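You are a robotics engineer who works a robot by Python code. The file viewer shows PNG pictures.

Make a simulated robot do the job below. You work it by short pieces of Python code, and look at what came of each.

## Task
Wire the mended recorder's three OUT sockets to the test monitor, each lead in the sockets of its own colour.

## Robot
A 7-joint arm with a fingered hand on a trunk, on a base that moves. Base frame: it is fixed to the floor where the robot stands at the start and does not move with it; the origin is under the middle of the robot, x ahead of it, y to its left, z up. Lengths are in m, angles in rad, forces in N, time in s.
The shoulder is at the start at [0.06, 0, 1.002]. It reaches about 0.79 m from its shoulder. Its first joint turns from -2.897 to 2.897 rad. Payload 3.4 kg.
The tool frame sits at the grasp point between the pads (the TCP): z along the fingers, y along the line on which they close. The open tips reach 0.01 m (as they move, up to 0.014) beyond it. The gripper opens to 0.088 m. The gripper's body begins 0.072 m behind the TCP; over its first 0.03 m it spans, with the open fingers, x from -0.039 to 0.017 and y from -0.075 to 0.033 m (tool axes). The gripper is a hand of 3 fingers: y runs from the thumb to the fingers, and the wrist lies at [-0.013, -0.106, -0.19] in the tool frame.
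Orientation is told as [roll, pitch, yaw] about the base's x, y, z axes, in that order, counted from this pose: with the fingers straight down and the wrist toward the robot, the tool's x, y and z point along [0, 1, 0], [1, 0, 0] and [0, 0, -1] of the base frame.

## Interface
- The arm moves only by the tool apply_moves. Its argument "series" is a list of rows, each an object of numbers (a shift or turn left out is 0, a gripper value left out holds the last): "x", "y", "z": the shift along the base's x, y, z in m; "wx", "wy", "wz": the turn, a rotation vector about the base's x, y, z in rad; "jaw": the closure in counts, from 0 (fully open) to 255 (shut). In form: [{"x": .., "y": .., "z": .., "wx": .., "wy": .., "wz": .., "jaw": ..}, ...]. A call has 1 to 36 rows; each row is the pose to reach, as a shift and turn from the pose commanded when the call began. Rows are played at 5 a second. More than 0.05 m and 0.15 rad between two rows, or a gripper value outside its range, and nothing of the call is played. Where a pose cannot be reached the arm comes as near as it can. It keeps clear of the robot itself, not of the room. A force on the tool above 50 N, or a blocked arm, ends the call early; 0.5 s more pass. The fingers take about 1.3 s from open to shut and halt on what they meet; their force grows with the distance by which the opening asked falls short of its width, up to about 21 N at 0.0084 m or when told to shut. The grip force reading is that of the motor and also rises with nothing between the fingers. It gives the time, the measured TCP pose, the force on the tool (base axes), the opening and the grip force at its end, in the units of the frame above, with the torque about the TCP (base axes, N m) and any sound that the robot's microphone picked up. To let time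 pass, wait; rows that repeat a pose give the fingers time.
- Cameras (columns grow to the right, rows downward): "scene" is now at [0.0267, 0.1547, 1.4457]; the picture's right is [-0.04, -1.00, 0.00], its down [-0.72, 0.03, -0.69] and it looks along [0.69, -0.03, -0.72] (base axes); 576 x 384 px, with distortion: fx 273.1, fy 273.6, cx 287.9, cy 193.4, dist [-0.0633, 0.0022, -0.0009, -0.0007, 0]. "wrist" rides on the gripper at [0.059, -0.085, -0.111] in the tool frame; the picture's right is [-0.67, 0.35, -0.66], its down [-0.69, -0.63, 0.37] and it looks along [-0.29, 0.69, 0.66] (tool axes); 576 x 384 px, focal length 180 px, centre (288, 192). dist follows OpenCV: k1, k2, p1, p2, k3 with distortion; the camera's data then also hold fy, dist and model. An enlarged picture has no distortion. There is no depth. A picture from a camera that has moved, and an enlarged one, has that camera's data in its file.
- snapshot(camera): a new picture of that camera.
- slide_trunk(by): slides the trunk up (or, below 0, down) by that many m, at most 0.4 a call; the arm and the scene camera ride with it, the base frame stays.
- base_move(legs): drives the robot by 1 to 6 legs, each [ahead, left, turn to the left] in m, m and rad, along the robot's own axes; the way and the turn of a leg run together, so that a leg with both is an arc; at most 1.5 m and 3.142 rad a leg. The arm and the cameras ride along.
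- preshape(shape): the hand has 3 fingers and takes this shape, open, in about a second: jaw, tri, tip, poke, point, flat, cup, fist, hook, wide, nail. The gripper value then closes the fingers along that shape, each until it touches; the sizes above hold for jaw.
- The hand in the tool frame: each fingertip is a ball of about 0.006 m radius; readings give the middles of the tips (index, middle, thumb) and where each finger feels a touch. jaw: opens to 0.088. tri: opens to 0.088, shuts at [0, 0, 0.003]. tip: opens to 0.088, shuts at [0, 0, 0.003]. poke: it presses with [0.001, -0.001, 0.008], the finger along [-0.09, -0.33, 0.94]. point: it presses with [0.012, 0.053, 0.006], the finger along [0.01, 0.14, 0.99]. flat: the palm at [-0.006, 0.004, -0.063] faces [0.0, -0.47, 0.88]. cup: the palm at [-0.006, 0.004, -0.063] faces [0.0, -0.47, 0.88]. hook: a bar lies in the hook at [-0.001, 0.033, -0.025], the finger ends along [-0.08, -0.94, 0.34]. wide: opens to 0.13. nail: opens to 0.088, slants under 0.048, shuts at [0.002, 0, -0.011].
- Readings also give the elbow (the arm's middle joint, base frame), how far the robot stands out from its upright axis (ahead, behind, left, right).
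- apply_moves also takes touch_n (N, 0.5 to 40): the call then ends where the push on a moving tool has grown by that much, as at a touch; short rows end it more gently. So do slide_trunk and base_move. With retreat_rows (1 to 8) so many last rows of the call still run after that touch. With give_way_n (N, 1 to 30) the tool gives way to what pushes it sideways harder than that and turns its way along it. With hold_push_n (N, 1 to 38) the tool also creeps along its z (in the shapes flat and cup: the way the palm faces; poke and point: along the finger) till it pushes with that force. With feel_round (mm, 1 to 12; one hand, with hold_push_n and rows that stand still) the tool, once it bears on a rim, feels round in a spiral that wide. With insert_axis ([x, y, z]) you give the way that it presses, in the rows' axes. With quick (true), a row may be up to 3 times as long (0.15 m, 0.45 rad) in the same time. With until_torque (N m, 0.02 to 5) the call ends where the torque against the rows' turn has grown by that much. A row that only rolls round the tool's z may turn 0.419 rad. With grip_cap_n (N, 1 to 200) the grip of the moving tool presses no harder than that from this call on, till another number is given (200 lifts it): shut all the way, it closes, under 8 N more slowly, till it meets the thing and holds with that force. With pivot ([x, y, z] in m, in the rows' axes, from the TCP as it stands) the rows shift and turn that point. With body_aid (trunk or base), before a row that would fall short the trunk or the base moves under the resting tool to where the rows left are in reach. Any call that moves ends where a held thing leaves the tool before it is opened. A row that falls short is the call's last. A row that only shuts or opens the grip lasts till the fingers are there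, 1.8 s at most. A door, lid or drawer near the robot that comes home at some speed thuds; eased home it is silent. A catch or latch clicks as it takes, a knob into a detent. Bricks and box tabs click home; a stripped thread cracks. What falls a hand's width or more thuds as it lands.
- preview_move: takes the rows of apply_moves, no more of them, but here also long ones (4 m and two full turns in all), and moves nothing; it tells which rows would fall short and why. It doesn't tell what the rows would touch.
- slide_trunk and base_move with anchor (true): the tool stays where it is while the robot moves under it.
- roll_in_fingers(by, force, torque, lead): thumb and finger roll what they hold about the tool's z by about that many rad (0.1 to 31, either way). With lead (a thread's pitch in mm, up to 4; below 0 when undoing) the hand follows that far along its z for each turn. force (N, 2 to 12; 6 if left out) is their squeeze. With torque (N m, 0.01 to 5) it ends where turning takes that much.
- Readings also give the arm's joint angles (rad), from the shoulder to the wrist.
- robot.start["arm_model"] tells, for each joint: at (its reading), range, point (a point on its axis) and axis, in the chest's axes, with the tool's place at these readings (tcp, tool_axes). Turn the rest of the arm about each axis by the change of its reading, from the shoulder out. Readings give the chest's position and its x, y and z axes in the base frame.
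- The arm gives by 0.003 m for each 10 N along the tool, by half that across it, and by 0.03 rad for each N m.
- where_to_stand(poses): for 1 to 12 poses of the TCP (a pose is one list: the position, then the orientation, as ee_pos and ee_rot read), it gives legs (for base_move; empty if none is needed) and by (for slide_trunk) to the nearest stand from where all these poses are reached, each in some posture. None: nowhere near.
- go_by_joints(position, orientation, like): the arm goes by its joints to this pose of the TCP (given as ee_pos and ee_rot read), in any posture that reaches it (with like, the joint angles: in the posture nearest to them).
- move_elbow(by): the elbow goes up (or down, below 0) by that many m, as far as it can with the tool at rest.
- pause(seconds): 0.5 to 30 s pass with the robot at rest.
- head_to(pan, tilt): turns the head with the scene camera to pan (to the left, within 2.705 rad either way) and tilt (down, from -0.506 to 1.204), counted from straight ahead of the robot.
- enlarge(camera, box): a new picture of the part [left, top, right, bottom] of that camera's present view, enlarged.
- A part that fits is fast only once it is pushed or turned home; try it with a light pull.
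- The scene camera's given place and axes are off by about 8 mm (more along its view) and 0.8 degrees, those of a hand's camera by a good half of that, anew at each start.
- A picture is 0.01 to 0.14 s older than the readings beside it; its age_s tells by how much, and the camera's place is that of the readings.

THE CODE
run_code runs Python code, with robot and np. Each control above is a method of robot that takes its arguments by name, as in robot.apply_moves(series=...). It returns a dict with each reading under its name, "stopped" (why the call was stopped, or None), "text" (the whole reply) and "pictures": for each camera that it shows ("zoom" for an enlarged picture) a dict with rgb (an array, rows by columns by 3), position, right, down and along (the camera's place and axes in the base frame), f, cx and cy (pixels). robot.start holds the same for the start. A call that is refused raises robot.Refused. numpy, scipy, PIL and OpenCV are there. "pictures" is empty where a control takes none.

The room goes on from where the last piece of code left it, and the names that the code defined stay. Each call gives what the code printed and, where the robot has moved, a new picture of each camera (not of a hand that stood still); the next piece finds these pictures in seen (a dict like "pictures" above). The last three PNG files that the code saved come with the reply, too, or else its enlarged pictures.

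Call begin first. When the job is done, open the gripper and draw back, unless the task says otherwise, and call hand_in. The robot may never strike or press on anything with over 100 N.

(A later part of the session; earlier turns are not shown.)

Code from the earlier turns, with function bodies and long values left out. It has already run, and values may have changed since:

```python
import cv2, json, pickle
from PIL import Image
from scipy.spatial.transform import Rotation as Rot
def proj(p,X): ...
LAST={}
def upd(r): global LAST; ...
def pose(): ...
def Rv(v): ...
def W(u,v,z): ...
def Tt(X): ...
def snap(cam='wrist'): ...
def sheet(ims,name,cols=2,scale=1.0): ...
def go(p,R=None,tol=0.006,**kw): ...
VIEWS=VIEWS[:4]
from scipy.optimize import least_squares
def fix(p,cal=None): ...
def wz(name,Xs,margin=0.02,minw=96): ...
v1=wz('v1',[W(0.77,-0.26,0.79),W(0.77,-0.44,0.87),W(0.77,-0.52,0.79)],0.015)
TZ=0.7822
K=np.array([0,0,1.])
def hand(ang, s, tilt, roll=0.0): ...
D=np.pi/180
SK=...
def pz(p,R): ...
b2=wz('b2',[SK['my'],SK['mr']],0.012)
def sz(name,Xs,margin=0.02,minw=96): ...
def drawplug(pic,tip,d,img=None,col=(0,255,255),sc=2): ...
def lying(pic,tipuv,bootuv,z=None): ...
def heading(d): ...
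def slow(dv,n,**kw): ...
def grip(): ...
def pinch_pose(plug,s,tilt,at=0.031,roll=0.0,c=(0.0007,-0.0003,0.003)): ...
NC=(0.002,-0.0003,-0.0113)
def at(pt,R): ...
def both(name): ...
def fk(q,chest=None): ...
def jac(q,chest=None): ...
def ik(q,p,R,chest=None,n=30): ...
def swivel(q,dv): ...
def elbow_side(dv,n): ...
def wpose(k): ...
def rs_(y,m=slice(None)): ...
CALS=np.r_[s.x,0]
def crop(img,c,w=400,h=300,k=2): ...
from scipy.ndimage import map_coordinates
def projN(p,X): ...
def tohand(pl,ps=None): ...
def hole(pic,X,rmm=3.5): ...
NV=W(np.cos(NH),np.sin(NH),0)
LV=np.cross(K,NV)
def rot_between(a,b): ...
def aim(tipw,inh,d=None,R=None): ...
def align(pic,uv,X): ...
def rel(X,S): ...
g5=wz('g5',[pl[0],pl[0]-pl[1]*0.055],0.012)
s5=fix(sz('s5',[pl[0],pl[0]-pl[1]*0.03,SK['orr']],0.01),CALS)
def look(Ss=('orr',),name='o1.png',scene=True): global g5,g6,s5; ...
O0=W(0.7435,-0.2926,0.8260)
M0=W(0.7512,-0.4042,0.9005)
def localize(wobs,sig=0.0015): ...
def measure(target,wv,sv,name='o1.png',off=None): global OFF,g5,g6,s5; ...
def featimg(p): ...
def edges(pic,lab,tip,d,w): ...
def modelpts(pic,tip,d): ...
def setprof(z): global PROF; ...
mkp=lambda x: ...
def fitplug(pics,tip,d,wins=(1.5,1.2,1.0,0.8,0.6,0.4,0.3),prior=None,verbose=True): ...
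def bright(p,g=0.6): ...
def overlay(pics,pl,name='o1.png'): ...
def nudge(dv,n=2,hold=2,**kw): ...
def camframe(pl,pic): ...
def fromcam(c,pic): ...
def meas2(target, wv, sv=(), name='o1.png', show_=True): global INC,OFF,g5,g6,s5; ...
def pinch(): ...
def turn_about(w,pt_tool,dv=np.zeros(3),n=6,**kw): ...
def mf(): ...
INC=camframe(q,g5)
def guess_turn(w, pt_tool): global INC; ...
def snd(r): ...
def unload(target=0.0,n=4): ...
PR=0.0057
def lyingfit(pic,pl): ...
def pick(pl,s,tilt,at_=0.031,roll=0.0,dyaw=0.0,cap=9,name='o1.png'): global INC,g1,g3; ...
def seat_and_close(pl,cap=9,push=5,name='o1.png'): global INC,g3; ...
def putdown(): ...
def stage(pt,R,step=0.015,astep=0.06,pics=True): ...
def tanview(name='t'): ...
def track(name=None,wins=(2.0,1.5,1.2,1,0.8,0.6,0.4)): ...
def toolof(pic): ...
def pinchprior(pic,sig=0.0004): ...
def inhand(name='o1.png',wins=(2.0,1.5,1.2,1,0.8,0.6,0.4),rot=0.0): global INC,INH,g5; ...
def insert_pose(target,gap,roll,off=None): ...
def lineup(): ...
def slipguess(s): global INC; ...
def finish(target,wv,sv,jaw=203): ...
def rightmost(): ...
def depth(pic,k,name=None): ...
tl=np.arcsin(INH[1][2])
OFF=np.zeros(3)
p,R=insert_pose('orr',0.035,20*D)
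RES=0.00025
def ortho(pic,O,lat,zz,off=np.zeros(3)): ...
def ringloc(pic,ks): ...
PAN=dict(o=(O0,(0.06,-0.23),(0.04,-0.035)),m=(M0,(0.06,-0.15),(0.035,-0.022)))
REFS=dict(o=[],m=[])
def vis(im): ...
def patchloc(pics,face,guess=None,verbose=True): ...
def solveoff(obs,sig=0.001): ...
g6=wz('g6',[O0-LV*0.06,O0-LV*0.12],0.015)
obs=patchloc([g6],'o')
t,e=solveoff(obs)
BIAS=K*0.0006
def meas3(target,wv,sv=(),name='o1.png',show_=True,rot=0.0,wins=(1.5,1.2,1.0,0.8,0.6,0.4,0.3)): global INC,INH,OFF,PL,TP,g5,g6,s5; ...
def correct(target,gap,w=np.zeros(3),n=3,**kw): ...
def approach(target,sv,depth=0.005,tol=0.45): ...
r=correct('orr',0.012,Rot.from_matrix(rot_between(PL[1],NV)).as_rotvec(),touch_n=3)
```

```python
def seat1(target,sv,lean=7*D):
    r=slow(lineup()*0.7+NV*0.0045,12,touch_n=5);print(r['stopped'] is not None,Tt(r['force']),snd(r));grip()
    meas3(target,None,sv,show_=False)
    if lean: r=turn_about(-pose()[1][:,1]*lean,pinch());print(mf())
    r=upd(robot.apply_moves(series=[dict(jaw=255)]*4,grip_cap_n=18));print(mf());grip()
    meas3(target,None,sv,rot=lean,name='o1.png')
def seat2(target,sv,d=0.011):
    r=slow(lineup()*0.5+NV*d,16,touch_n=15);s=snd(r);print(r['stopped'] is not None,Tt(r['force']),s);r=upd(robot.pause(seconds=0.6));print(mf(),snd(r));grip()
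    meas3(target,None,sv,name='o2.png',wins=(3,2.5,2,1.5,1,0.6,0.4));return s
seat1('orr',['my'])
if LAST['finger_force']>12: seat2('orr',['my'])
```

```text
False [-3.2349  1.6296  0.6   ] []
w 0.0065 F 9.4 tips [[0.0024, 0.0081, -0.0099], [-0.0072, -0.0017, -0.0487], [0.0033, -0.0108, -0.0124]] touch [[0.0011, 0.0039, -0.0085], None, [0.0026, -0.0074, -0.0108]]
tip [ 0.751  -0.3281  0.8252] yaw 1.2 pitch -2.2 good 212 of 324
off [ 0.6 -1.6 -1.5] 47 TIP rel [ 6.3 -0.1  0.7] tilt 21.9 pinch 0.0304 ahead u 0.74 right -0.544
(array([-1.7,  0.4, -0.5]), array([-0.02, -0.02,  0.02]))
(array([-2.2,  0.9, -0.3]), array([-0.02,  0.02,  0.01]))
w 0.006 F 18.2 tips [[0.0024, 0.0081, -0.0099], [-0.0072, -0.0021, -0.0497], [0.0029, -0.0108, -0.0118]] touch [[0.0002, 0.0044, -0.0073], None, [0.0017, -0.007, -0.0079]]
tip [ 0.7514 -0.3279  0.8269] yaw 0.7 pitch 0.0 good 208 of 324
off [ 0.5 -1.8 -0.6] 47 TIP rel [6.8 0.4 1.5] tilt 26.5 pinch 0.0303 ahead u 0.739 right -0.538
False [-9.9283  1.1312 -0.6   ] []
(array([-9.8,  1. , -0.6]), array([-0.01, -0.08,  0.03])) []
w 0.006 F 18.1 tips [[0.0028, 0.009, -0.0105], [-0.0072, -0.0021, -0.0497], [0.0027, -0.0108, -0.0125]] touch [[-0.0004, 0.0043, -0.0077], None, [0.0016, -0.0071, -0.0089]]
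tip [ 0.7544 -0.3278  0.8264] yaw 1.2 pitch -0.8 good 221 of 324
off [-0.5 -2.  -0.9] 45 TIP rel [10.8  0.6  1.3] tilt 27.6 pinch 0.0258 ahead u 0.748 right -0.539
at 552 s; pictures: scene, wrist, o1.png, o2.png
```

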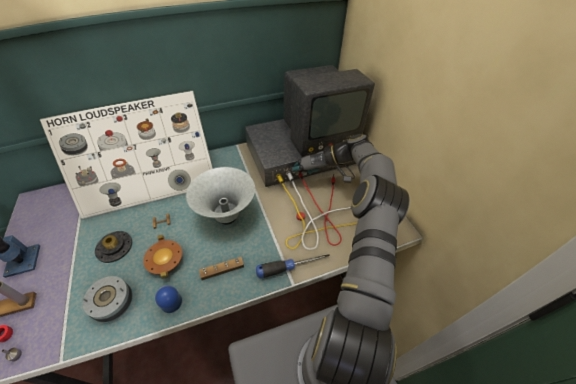

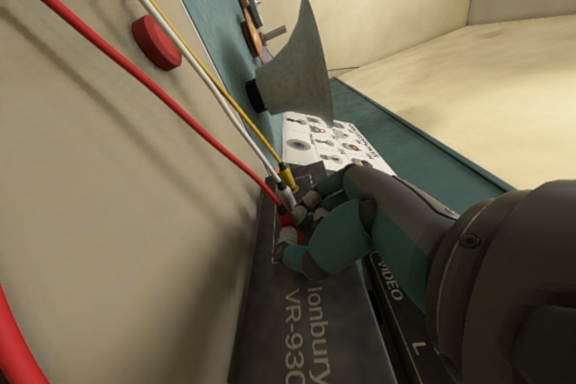

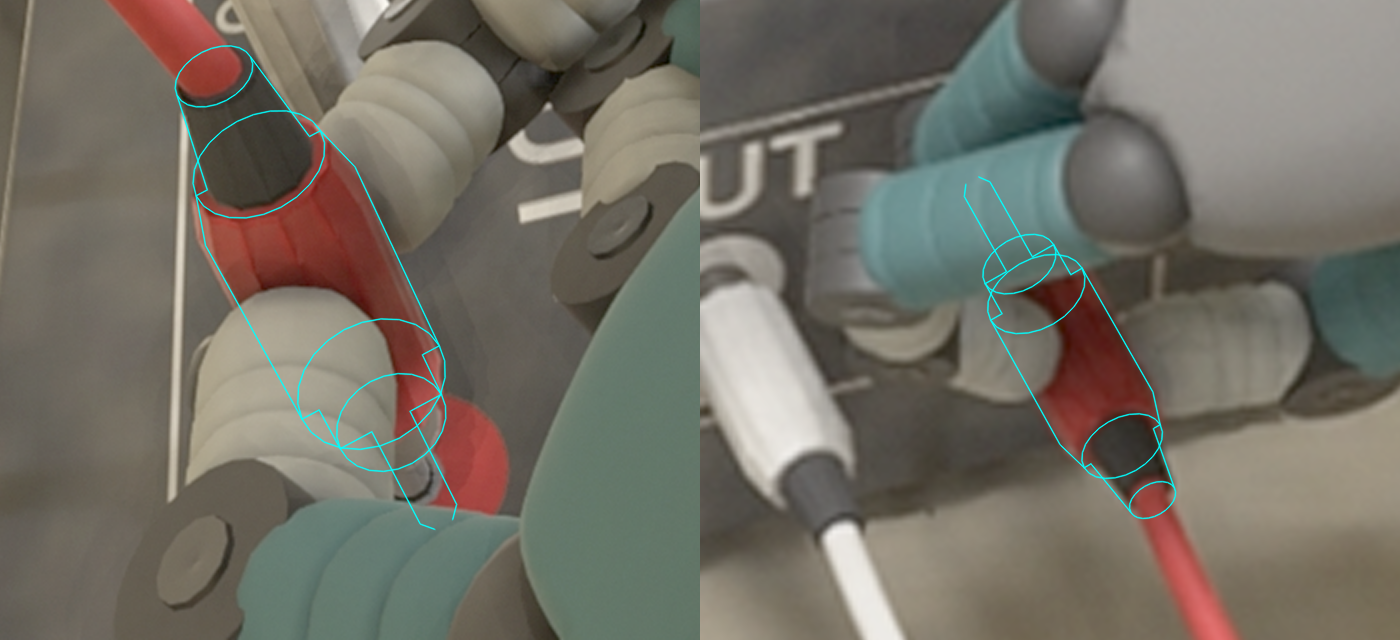

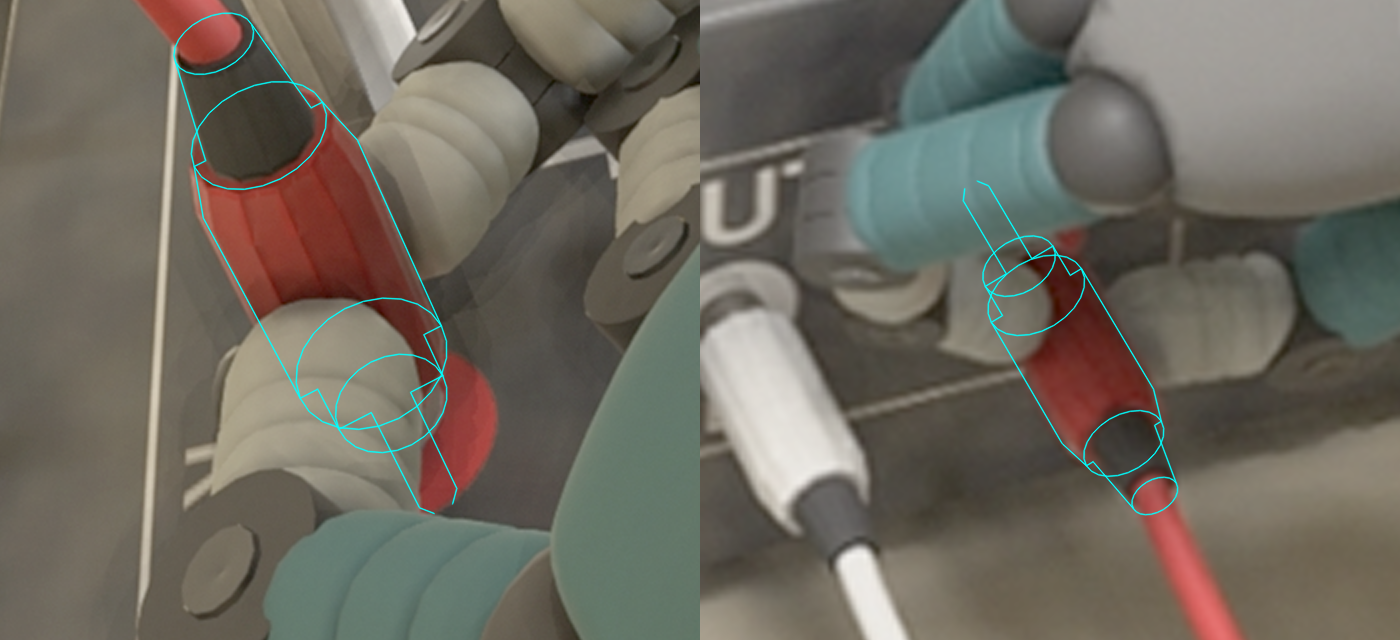

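```python
def regrip(target,sv,back=0.011,deeper=0.0012,jaw=208):
    global INC
    unload(0.0)
    w=fix(snap());plw=fromcam(INC,w)
    r=upd(robot.apply_moves(series=[dict(jaw=222),dict(jaw=jaw),dict(jaw=jaw)]));grip()
    z=pose()[1][:,2];z=z-NV*(z@NV);z/=np.linalg.norm(z);p0=pose()[0]
    dv=-NV*back+z*deeper
    r=nudge(dv,n=4)
    if r['stopped']:
        print(r['stopped']);r=nudge(dv-(pose()[0]-p0),n=4)
    r=upd(robot.apply_moves(series=[dict(jaw=255)]*8,grip_cap_n=16));print(mf());grip()
    INC=camframe(plw,fix(snap()))
    meas3(target,None,sv,name='o1.png',wins=(3,2.5,2,1.5,1,0.6,0.4))
regrip('orr',['my'])
if LAST['finger_force']>10: seat2('orr',['my'],d=0.008)
```

```text
force (array([-1.3,  0.5, -0.5]), array([-0.01,  0.01,  0.02]))
w 0.0167 F 0.0 tips [[0.0014, 0.0149, -0.0105], [-0.008, -0.003, -0.0407], [0.0017, -0.0151, -0.0122]] touch None
(array([ 0.4, -0.2,  0.1]), array([0.03, 0.01, 0.  ]))
w 0.0053 F 15.9 tips [[0.0039, 0.0066, -0.0103], [-0.0069, -0.0021, -0.0489], [0.0026, -0.0109, -0.0118]] touch [[0.0024, 0.0032, -0.0074], None, [0.0005, -0.0066, -0.0091]]
tip [ 0.7543 -0.3276  0.8265] yaw 1.2 pitch 1.8 good 180 of 324
off [-0.5 -1.2 -0.9] 44 TIP rel [10.7  0.   1.4] tilt 24.9 pinch 0.0378 ahead u 0.736 right -0.538
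False [-8.6749  0.7718  0.8   ] ['heard: snap']
(array([-9. ,  1.2, -0.2]), array([ 0.03, -0.1 ,  0.03])) []
w 0.0059 F 16.1 tips [[0.0053, 0.0068, -0.011], [-0.0069, -0.0021, -0.0489], [0.0039, -0.0111, -0.0113]] touch [[0.003, 0.0039, -0.0082], None, [0.0031, -0.0067, -0.0108]]
tip [ 0.7572 -0.3279  0.8264] yaw 1.4 pitch 0.4 good 191 of 324
off [ 1.  -1.6 -0.7] 47 TIP rel [12.1  0.1  1.1] tilt 26.2 pinch 0.0368 ahead u 0.739 right -0.539
at 566 s; pictures: scene, wrist, o1.png, o2.png
```

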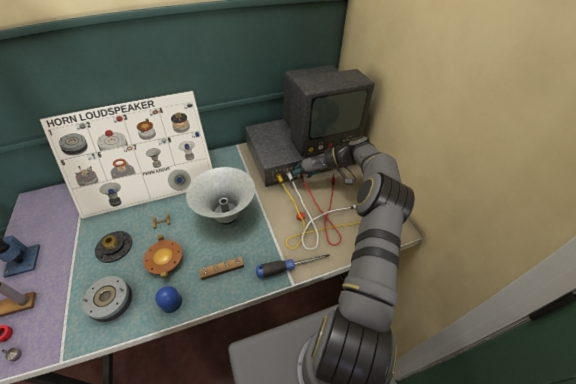

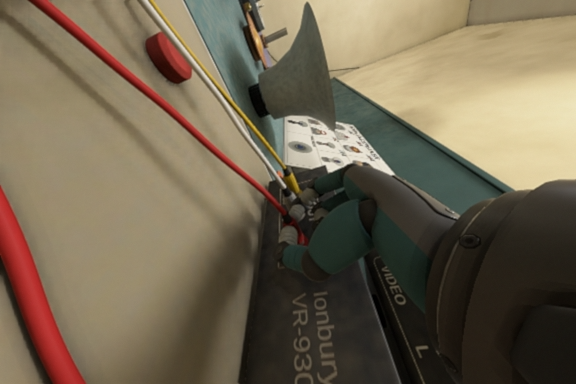

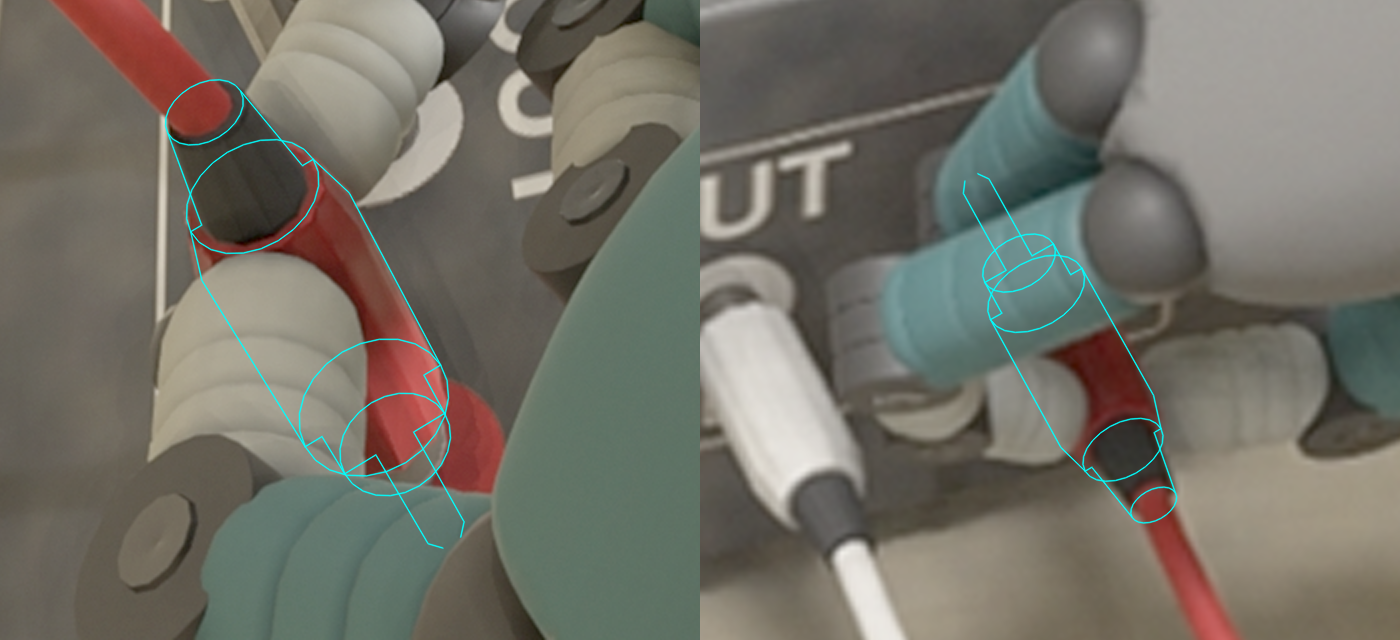

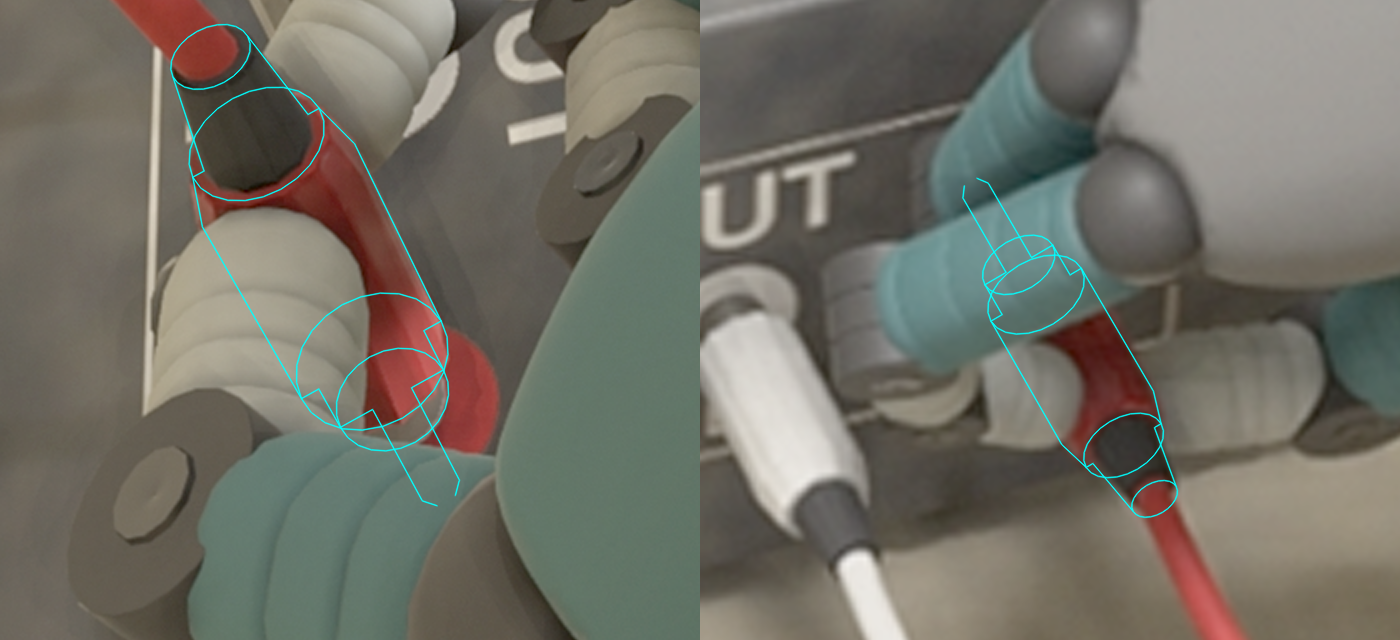

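```python
def finish(target,sv,jaw=203,push=0.003,away=None):
    r=slow(NV*push,6,touch_n=6);r=upd(robot.pause(seconds=0.6));print(mf(),snd(r))
    meas3(target,None,sv,show_=False,wins=(3,2.5,2,1.5,1,0.6,0.4))
    unload(0.0);unload(2.5);unload(0.0)
    r=upd(robot.apply_moves(series=[dict(jaw=220),dict(jaw=jaw),dict(jaw=jaw),dict(jaw=jaw)]));grip();print(mf())
    z=pose()[1][:,2] if away is None else -away
    for k in range(3):
        r=slow(-z*0.045,12,touch_n=3)
        if r['stopped'] and 'left the tool' in r['stopped']: continue
        break
    print(r['stopped'],mf())
    return r
r=finish('orr',['my'])
if not r['stopped']:
    r=slow(-NV*0.04+K*0.04,5)
    z1=wz('z1',[SK['oy'],SK['oy']-NV*0.04,SK['orr'],SK['orr']-NV*0.04],0.012);img=None
    for k in('oy','ow','orr'): img=drawplug(bright(z1),*depth(z1,k),img=img)
    Image.fromarray(img).save('o3.png');sheet([tanview()],'s.png',1)
```

```text
(array([-10.8,   0.4,   0.3]), array([-0.01, -0.08,  0.03])) []
tip [ 0.7572 -0.3273  0.8273] yaw 1.0 pitch -0.1 good 185 of 324
off [-0.1 -1.   0.1] 45 TIP rel [13.3  0.1  1.2] tilt 26.7 pinch 0.0362 ahead u 0.742 right -0.539
force (array([-1.9,  0.6,  0.1]), array([ 0.02, -0.05,  0.02]))
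force (array([ 0.1, -0.2, -1.3]), array([-0.01, -0.01,  0.01]))
force (array([0.1, 0.6, 0.2]), array([-0.  ,  0.04, -0.01]))
w 0.0176 F 0.0 tips [[0.0024, 0.015, -0.009], [-0.0071, -0.0034, -0.0394], [0.0022, -0.0164, -0.0115]] touch None
(array([-0.2,  0.3,  0. ]), array([0.03, 0.01, 0.  ]))
None (array([ 0.5, -0.7, -0.1]), array([-0.03,  0.01, -0.01]))
oy [13.2  0.7  1.2] dir [0.9994 0.0276 0.0204]
ow [13.2  0.4  0.7] dir [0.9998 0.0193 0.0101]
orr [13.6  0.4  0.7] dir [0.9998 0.0193 0.004 ]
at 586 s; pictures: scene, wrist, o3.png, s.png
```

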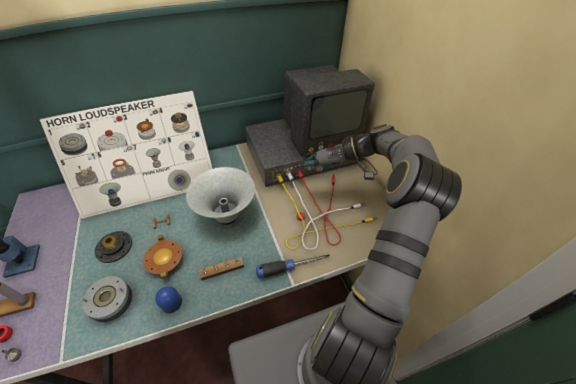

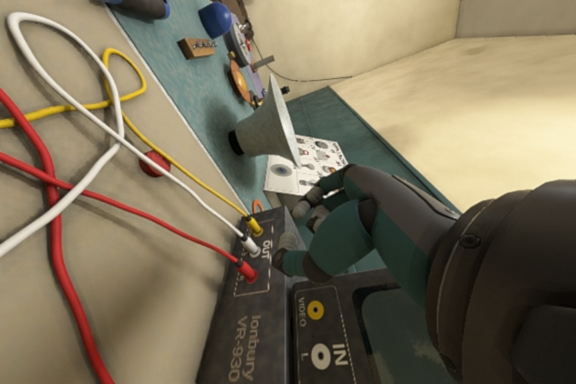

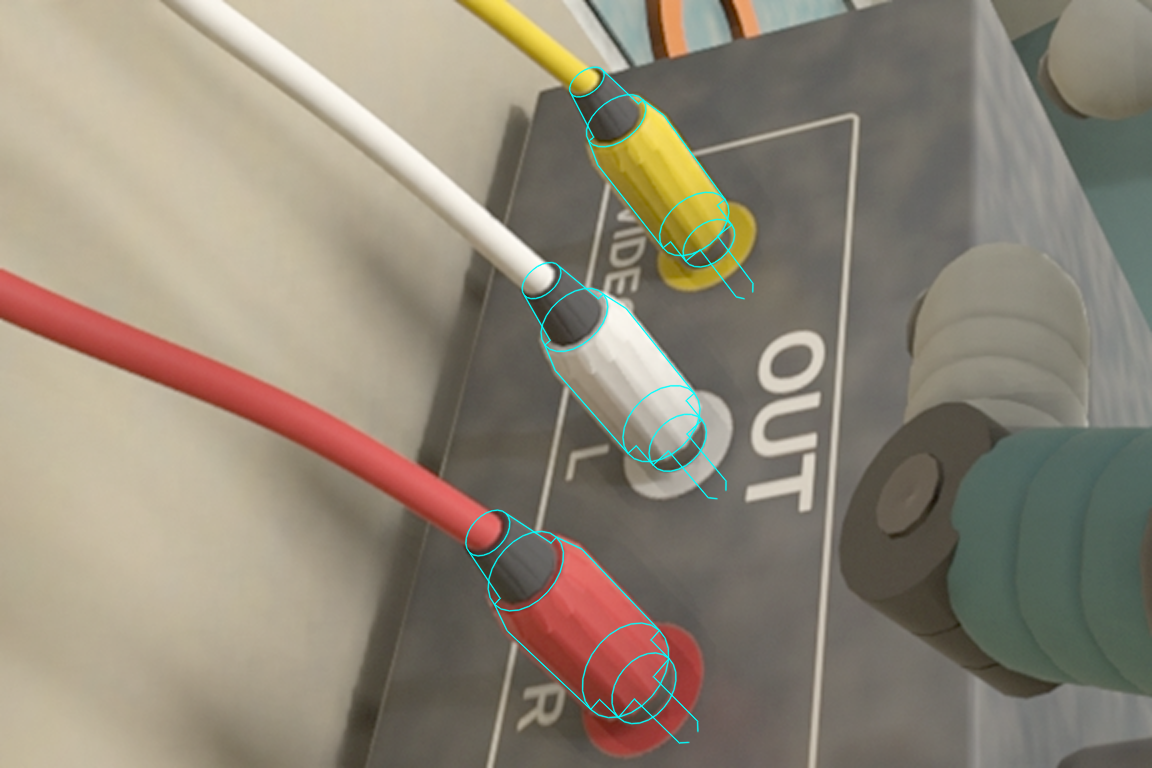

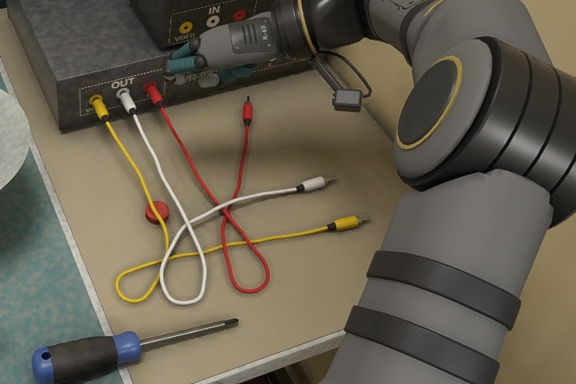

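```python
r=upd(robot.apply_moves(series=[dict(jaw=193)]*2))
go(W(0.63,-0.42,0.975),hand(-8*D,-1,25*D,-15*D),hold=3,step=0.015);print(rightmost(),LAST['joint angles'])
mref=wz('mref',[M0+LV*0.05,M0-LV*0.13],0.012)
zc=wz('zc',[W(0.56,-0.36,TZ),W(0.52,-0.3,TZ),W(0.5,-0.42,TZ),W(0.6,-0.42,TZ)],0.01)
t=ringloc(mref,['my','mw','mr']);o=ortho(mref,*PAN['m'],off=t)
sheet([mref,zc],'o1.png');sheet([vis(o),vis(REFS['m'][0])],'s.png',1)
```

```text
-0.529 [0.845, 0.478, 0.267, 1.361, 0.435, 1.211, -2.374]
1 [-0.6  0.6 -0.5] [ 0.   0.1 -0.5  0.2 -0.4]
at 590 s; pictures: scene, wrist, o1.png, s.png
```

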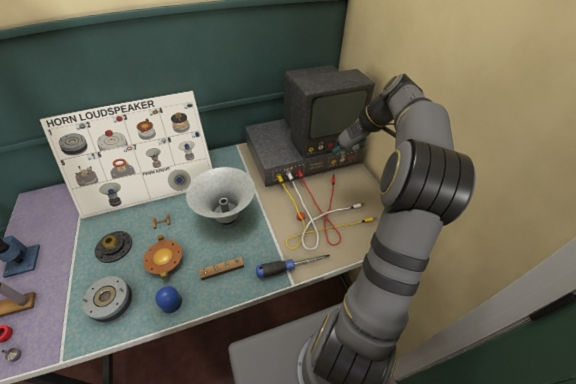

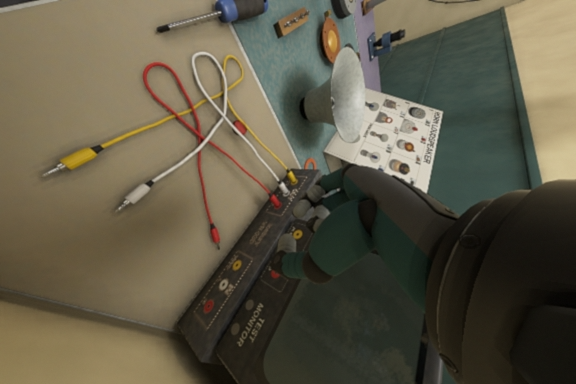

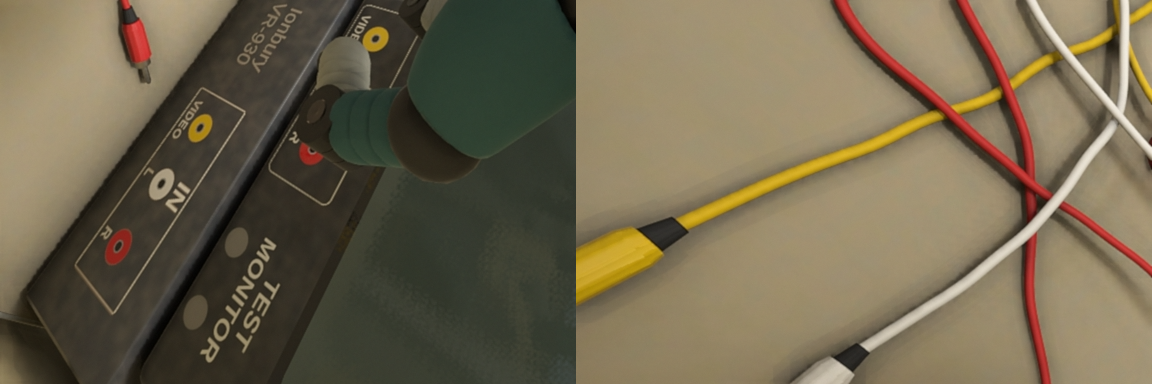

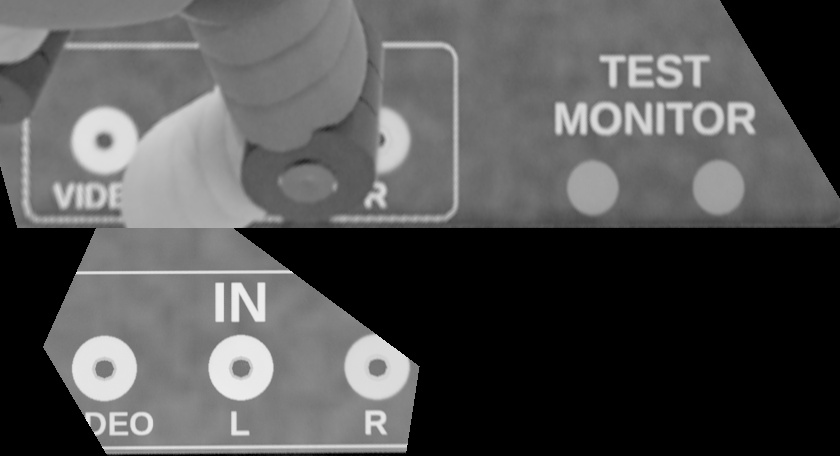

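```python
go(W(0.645,-0.345,0.995),hand(-8*D,-1,22*D,-15*D),hold=3,step=0.015)
mref=wz('mref',[M0+LV*0.045,M0-LV*0.12],0.012)
t=ringloc(mref,['my','mw','mr']);o=ortho(mref,*PAN['m'],off=t)
sheet([mref],'o1.png',1);sheet([vis(o),vis(REFS['m'][0])],'s.png',1)
```

```text
3 [-1.1  0.5 -0.9] [ 0.3  0.3  0.1  0.1 -0.3 -0.3 -0.8  0.1 -0.6]
at 592 s; pictures: scene, wrist, o1.png, s.png
```

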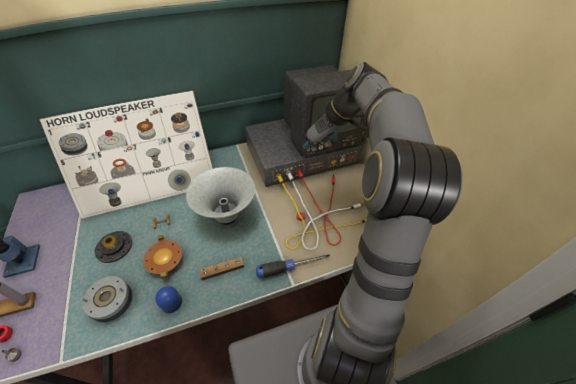

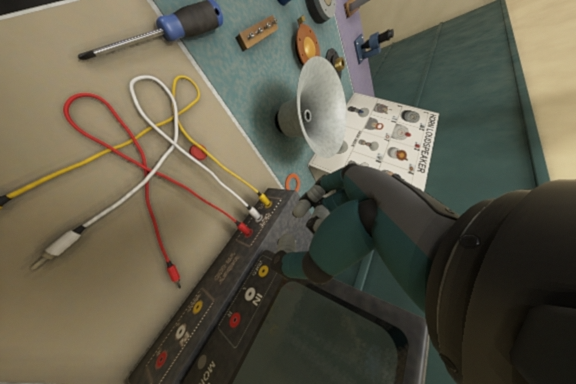

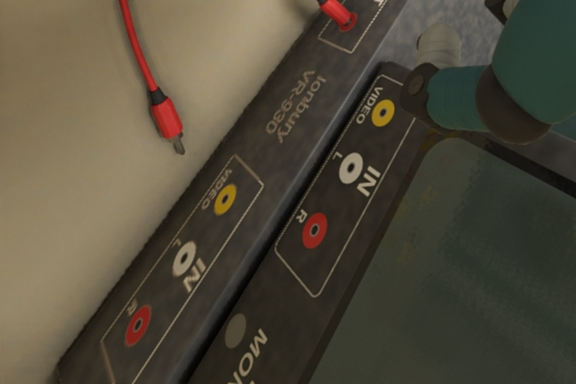

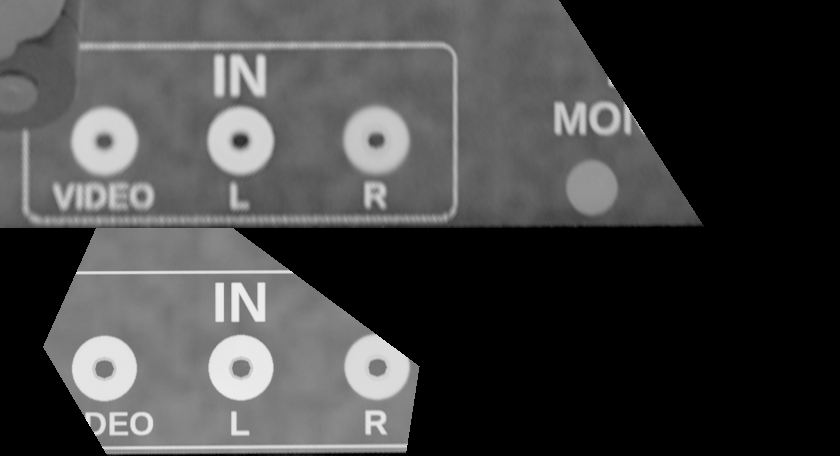

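```python
REFS['m']=[o]
r1=lying(mref,(183,155),(155,91),TZ+PR)
PC=np.array(NC);R=hand(heading(r1[1])-3*D,-1,24*D);m=r1[0]-r1[1]*0.033
pz(at(m,R),R)
stage(m+W(-0.02,0.02,0.11),R,step=0.012,pics=False);stage(m+W(0,0,0.06),R,step=0.008,pics=False);print(rightmost())
g1=wz('g1',[r1[0],r1[0]-r1[1]*0.055],0.012);r1=fitplug([g1],*r1,wins=(3,2.5,2,1.5,1,0.6,0.4),prior=lambda t,d:np.array([(t[2]-TZ-PR-0.001)/0.0003,d[2]/0.005]));overlay([g1],r1,'o2.png')
pl=pick(r1,-1,24*D,at_=0.033,dyaw=-2*D);print(rightmost())
```

```text
tip [ 0.7258 -0.4551  0.7879] len 0.0516 heading -27.8
wrist [ 0.5918 -0.5004  0.9573] cam [ 0.5737 -0.4651  0.8558]
every row is in reach
fingertips at the last pose, as now bent (base frame): [[0.81, -0.153, 0.787], [0.802, -0.173, 0.818], [0.803, -0.187, 0.788]]
[ 0.6822 -0.4231  0.8889] [0.859, 0.691, 0.3, 1.405, 0.677, 0.871, -2.22] elbow [ 0.3195 -0.3294  1.1829] F 0.0 w 0.021 [ 1.5  0.2 -0.5]
[ 0.7032 -0.4444  0.8389] [0.836, 0.894, 0.286, 1.23, 0.653, 0.855, -2.25] elbow [ 0.3482 -0.3512  1.1435] F 0.1 w 0.021 [-0.1  0.   0.1]
-0.558
tip [ 0.7233 -0.455   0.7907] yaw -26.4 pitch -1.6 good 142 of 166
tip [ 0.7382 -0.4549  0.7812] yaw -33.6 pitch 6.3 good 115 of 166
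stands out [0.593, 0.28, 0.272, 0.37]
touch at [-0.0022 -0.      0.005 ] None True stands out [0.612, 0.28, 0.272, 0.351]
Traceback (most recent call last):
  File "code104", line 8, in <module>
    pl=pick(r1,-1,24*D,at_=0.033,dyaw=-2*D);print(rightmost())
  File "code64", line 15, in pick
    if (pose()[0]-pg)[2]>0.004: raise Short('early touch')
                                ^^^^^^^^^^^^^^^^^^^^^^^^^^
Short: early touch
at 603 s; pictures: scene, wrist, o2.png
```

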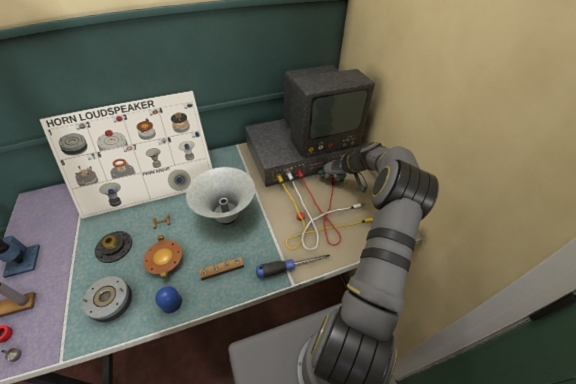

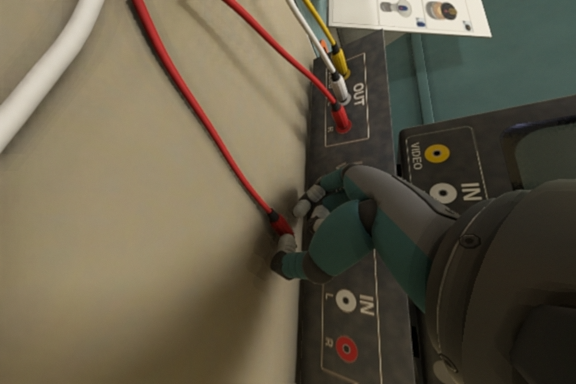

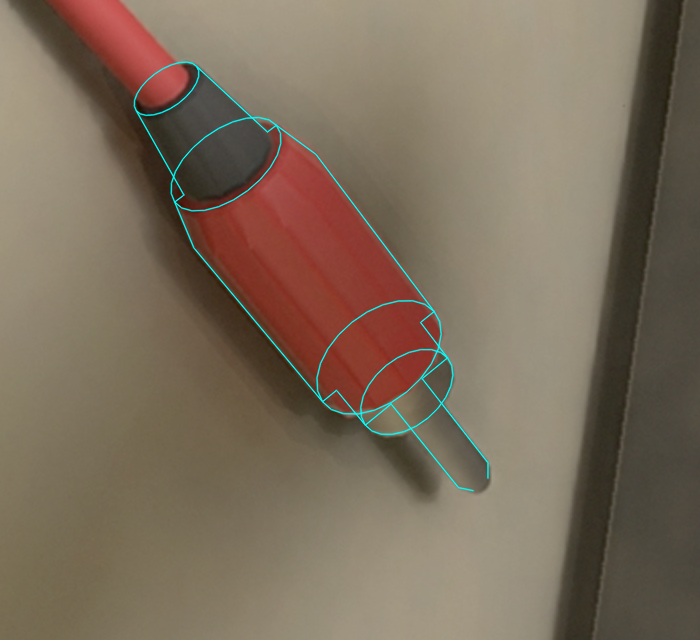

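```python
r=slow(K*0.03-NV*0.01,8);print(r['stopped'])
def lyingfit(pic,pl,wins=(3,2.5,2,1.5,1,0.6,0.4)):
    t=pl[0].copy();d=pl[1].copy()
    o=pic['position'];a=o+(t-o)*(TZ+PR+0.0007-o[2])/(t[2]-o[2]);b=t-d*0.052;b=o+(b-o)*(TZ+PR+0.0007-o[2])/(b[2]-o[2]);d=(a-b)/np.linalg.norm(a-b)
    return fitplug([pic],a,d,wins=wins,prior=lambda t,d:np.repeat([(t[2]-TZ-PR-0.0007)/0.0002,d[2]/0.005],40))
g1=wz('g1',[r1[0],r1[0]-r1[1]*0.055],0.012);r1b=lyingfit(g1,r1);overlay([g1],r1b,'o2.png')
```

```text
None
tip [ 0.724  -0.4528  0.7886] yaw -27.3 pitch -0.0 good 207 of 244
at 605 s; pictures: scene, wrist, o2.png
```

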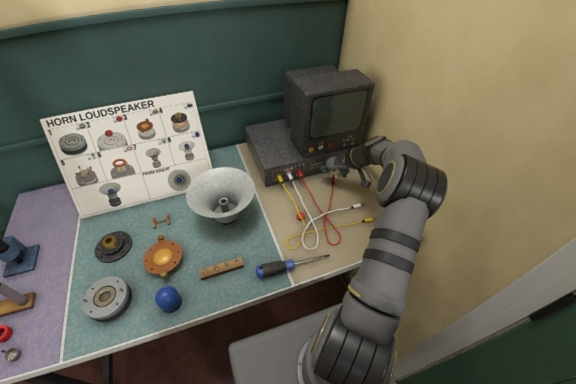

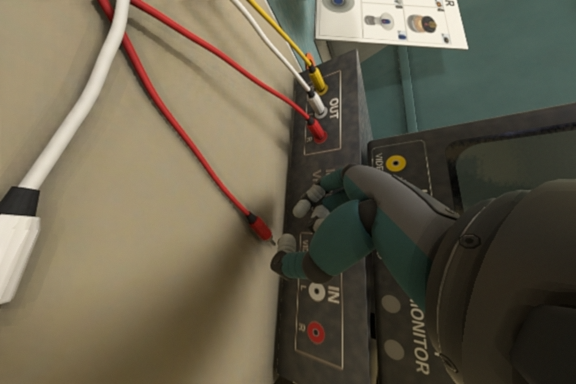

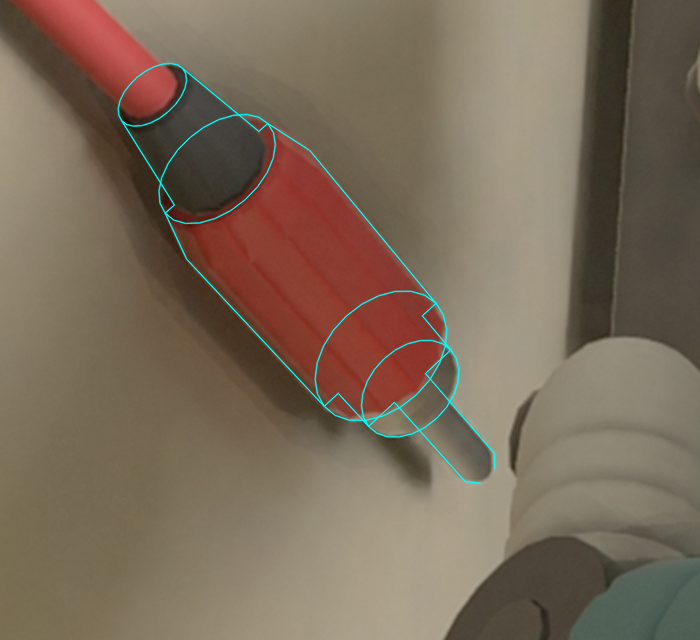

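```python
pl=pick(r1b,-1,24*D,at_=0.033,dyaw=-2*D);print(rightmost())
assert LAST['width']>0.004
PC=pinch();tl=np.arcsin(INH[1][2])
stage(W(0.675,-0.432,0.85),hand(-20*D,-1,tl,-8*D),step=0.006,pics=False);print(rightmost())
stage(W(0.675,-0.435,0.90),hand(-5*D,-1,tl,-22*D),step=0.006,pics=False);print(rightmost())
pl=inhand('o2.png');OFF=np.zeros(3)
p,R=insert_pose('mr',0.035,-22*D);pz(p,R);sheet([tanview()],'s.png',1)
```

```text
tip [ 0.7267 -0.4532  0.7886] yaw -27.4 pitch -0.0 good 216 of 244
stands out [0.595, 0.28, 0.272, 0.365]
touch at [-0.0015 -0.0008  0.0002] [[0.0051, 0.0137, -0.0052], None, None] True stands out [0.596, 0.28, 0.272, 0.364]
[-0.0017 -0.0008  0.0002] [0.1, -1.7, 3.0]
w 0.0218 F 0.0 tips [[0.0025, 0.0165, -0.011], [-0.0071, -0.0034, -0.0394], [0.0022, -0.0181, -0.0103]] touch [[0.0059, 0.014, -0.0053], None, [0.0064, -0.0138, -0.0048]]
[0.0009 0.001  0.0012] [-1.3, 1.0, 2.9]
w 0.0066 F 3.5 tips [[0.0029, 0.0087, -0.01], [-0.0063, -0.0037, -0.0434], [0.0021, -0.0126, -0.0119]] touch [[0.0027, 0.0045, -0.0083], None, [0.0011, -0.0069, -0.011]]
tip [ 0.7261 -0.4549  0.7888] yaw -28.2 pitch -0.2 good 104 of 164
w 0.0057 F 3.3 tips [[0.0029, 0.0087, -0.01], [-0.0063, -0.0029, -0.0457], [0.0014, -0.0112, -0.0113]] touch [[0.0033, 0.004, -0.0094], None, [0.0014, -0.0064, -0.0106]]
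w 0.0062 F 4.5 tips [[0.0029, 0.0087, -0.01], [-0.0066, -0.0028, -0.0465], [0.0014, -0.0112, -0.0113]] touch [[0.0024, 0.0045, -0.01], None, [0.0016, -0.0062, -0.0106]]
tip [ 0.7274 -0.4564  0.8023] yaw -27.8 pitch 0.8 good 110 of 165
in hand (array([-0.0293, -0.0007,  0.0035]), array([-0.9193,  0.0296,  0.3925])) tilt 23.1 pinch at 0.0345 off axis [-0.0002  0.0004 -0.0006]
-0.558
[ 0.6794 -0.4339  0.8411] [0.813, 0.836, 0.272, 1.267, 0.511, 0.941, -2.307] elbow [ 0.3441 -0.3382  1.1539] F 4.3 w 0.0062 [ 0.3 -0.7  0. ]
-0.55
[ 0.681  -0.4361  0.891 ] [0.696, 0.757, 0.213, 1.168, 0.288, 1.086, -2.349] elbow [ 0.3523 -0.3159  1.1705] F 3.7 w 0.0062 [-0.   0.2  0.2]
-0.522
tip [ 0.7087 -0.4372  0.9043] yaw -3.9 pitch 7.6 good 105 of 165
in hand (array([-0.0316, -0.0026, -0.0006]), array([-0.9645, -0.0321,  0.2623])) tilt 15.2 pinch at 0.0352 off axis [-0.0002  0.0002 -0.0008]
wrist [ 0.6531 -0.4711  1.1049] cam [ 0.604  -0.4896  1.0094]
every row is in reach
fingertips at the last pose, as now bent (base frame): [[0.788, -0.168, 0.897], [0.787, -0.164, 0.936], [0.796, -0.184, 0.906]]
at 622 s; pictures: scene, wrist, o1.png, o2.png, s.png
```

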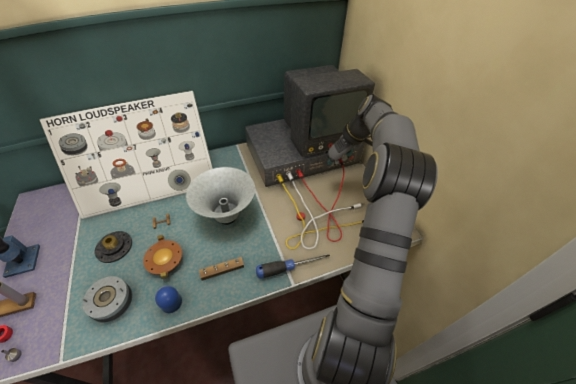

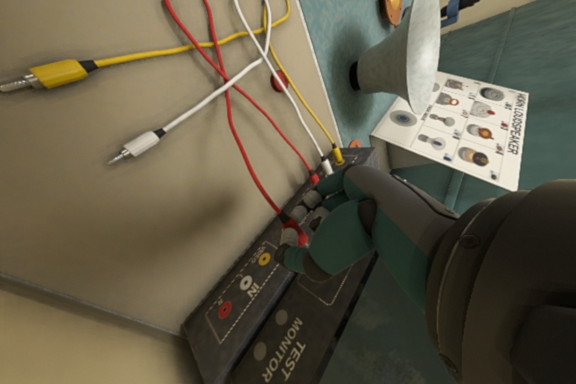

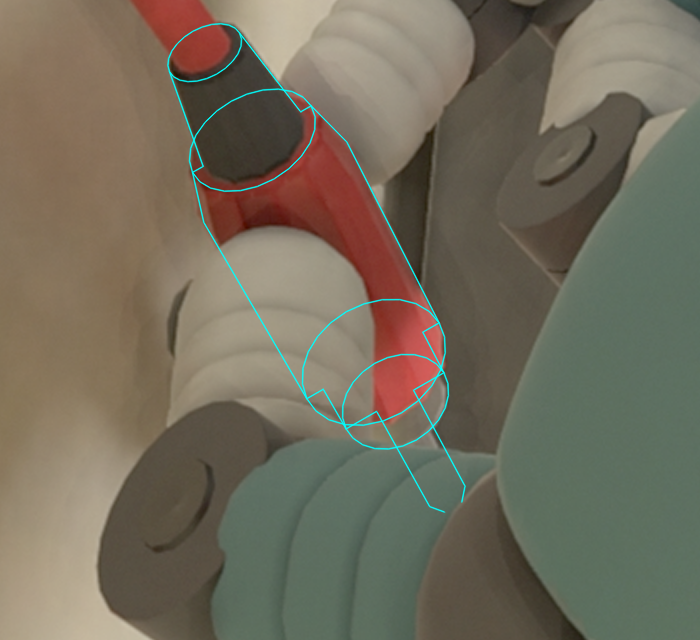

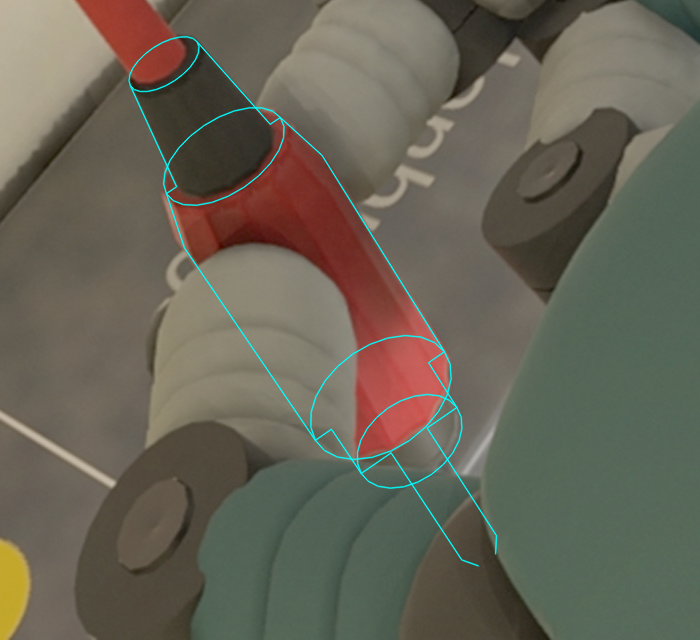

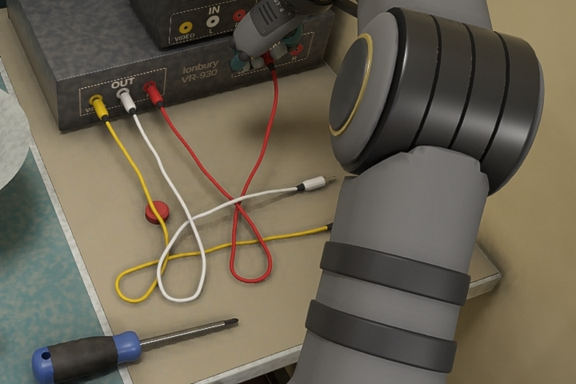

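```python
def squareup(mintilt=17*D):
    # turn that lays the pin along the socket axis, but keeps the hand leaning back at least mintilt
    Rr=rot_between(PL[1],NV);t=np.arcsin(INH[1][2])
    if t<mintilt: Rr=Rv(-(Rr@TP[1])[:,1]*(mintilt-t))@Rr
    return Rot.from_matrix(Rr).as_rotvec()
pl=meas3('mr',None,[],show_=False)
r=correct('mr',0.02,squareup(),n=5,touch_n=3);print(r['stopped'],mf());grip()
pl=meas3('mr',None,['my'],name='o1.png');sheet([bright(g6)],'s.png',1)
```

```text
tip [ 0.7078 -0.4345  0.9119] yaw 0.0 pitch 21.2 good 108 of 165
off [-0.2  0.7 -0.6] 15 TIP rel [-43.8   3.7  12. ] tilt 1.2 pinch 0.0359 ahead u 0.694 right -0.522
None (array([-0.5,  0.1, -0.2]), array([-0.01,  0.04,  0.  ]))
w 0.0062 F 4.3 tips [[0.0029, 0.0087, -0.01], [-0.0066, -0.0028, -0.0465], [0.0014, -0.0112, -0.0113]] touch [[0.0033, 0.004, -0.0101], None, [0.002, -0.0069, -0.011]]
tip [ 0.7327 -0.4366  0.9015] yaw 8.6 pitch 17.2 good 176 of 324
off [-0.   1.4 -1.4] 15 TIP rel [-19.1   0.6   2.4] tilt -1.6 pinch 0.0358 ahead u 0.729 right -0.533
at 629 s; pictures: scene, wrist, o1.png, s.png
```

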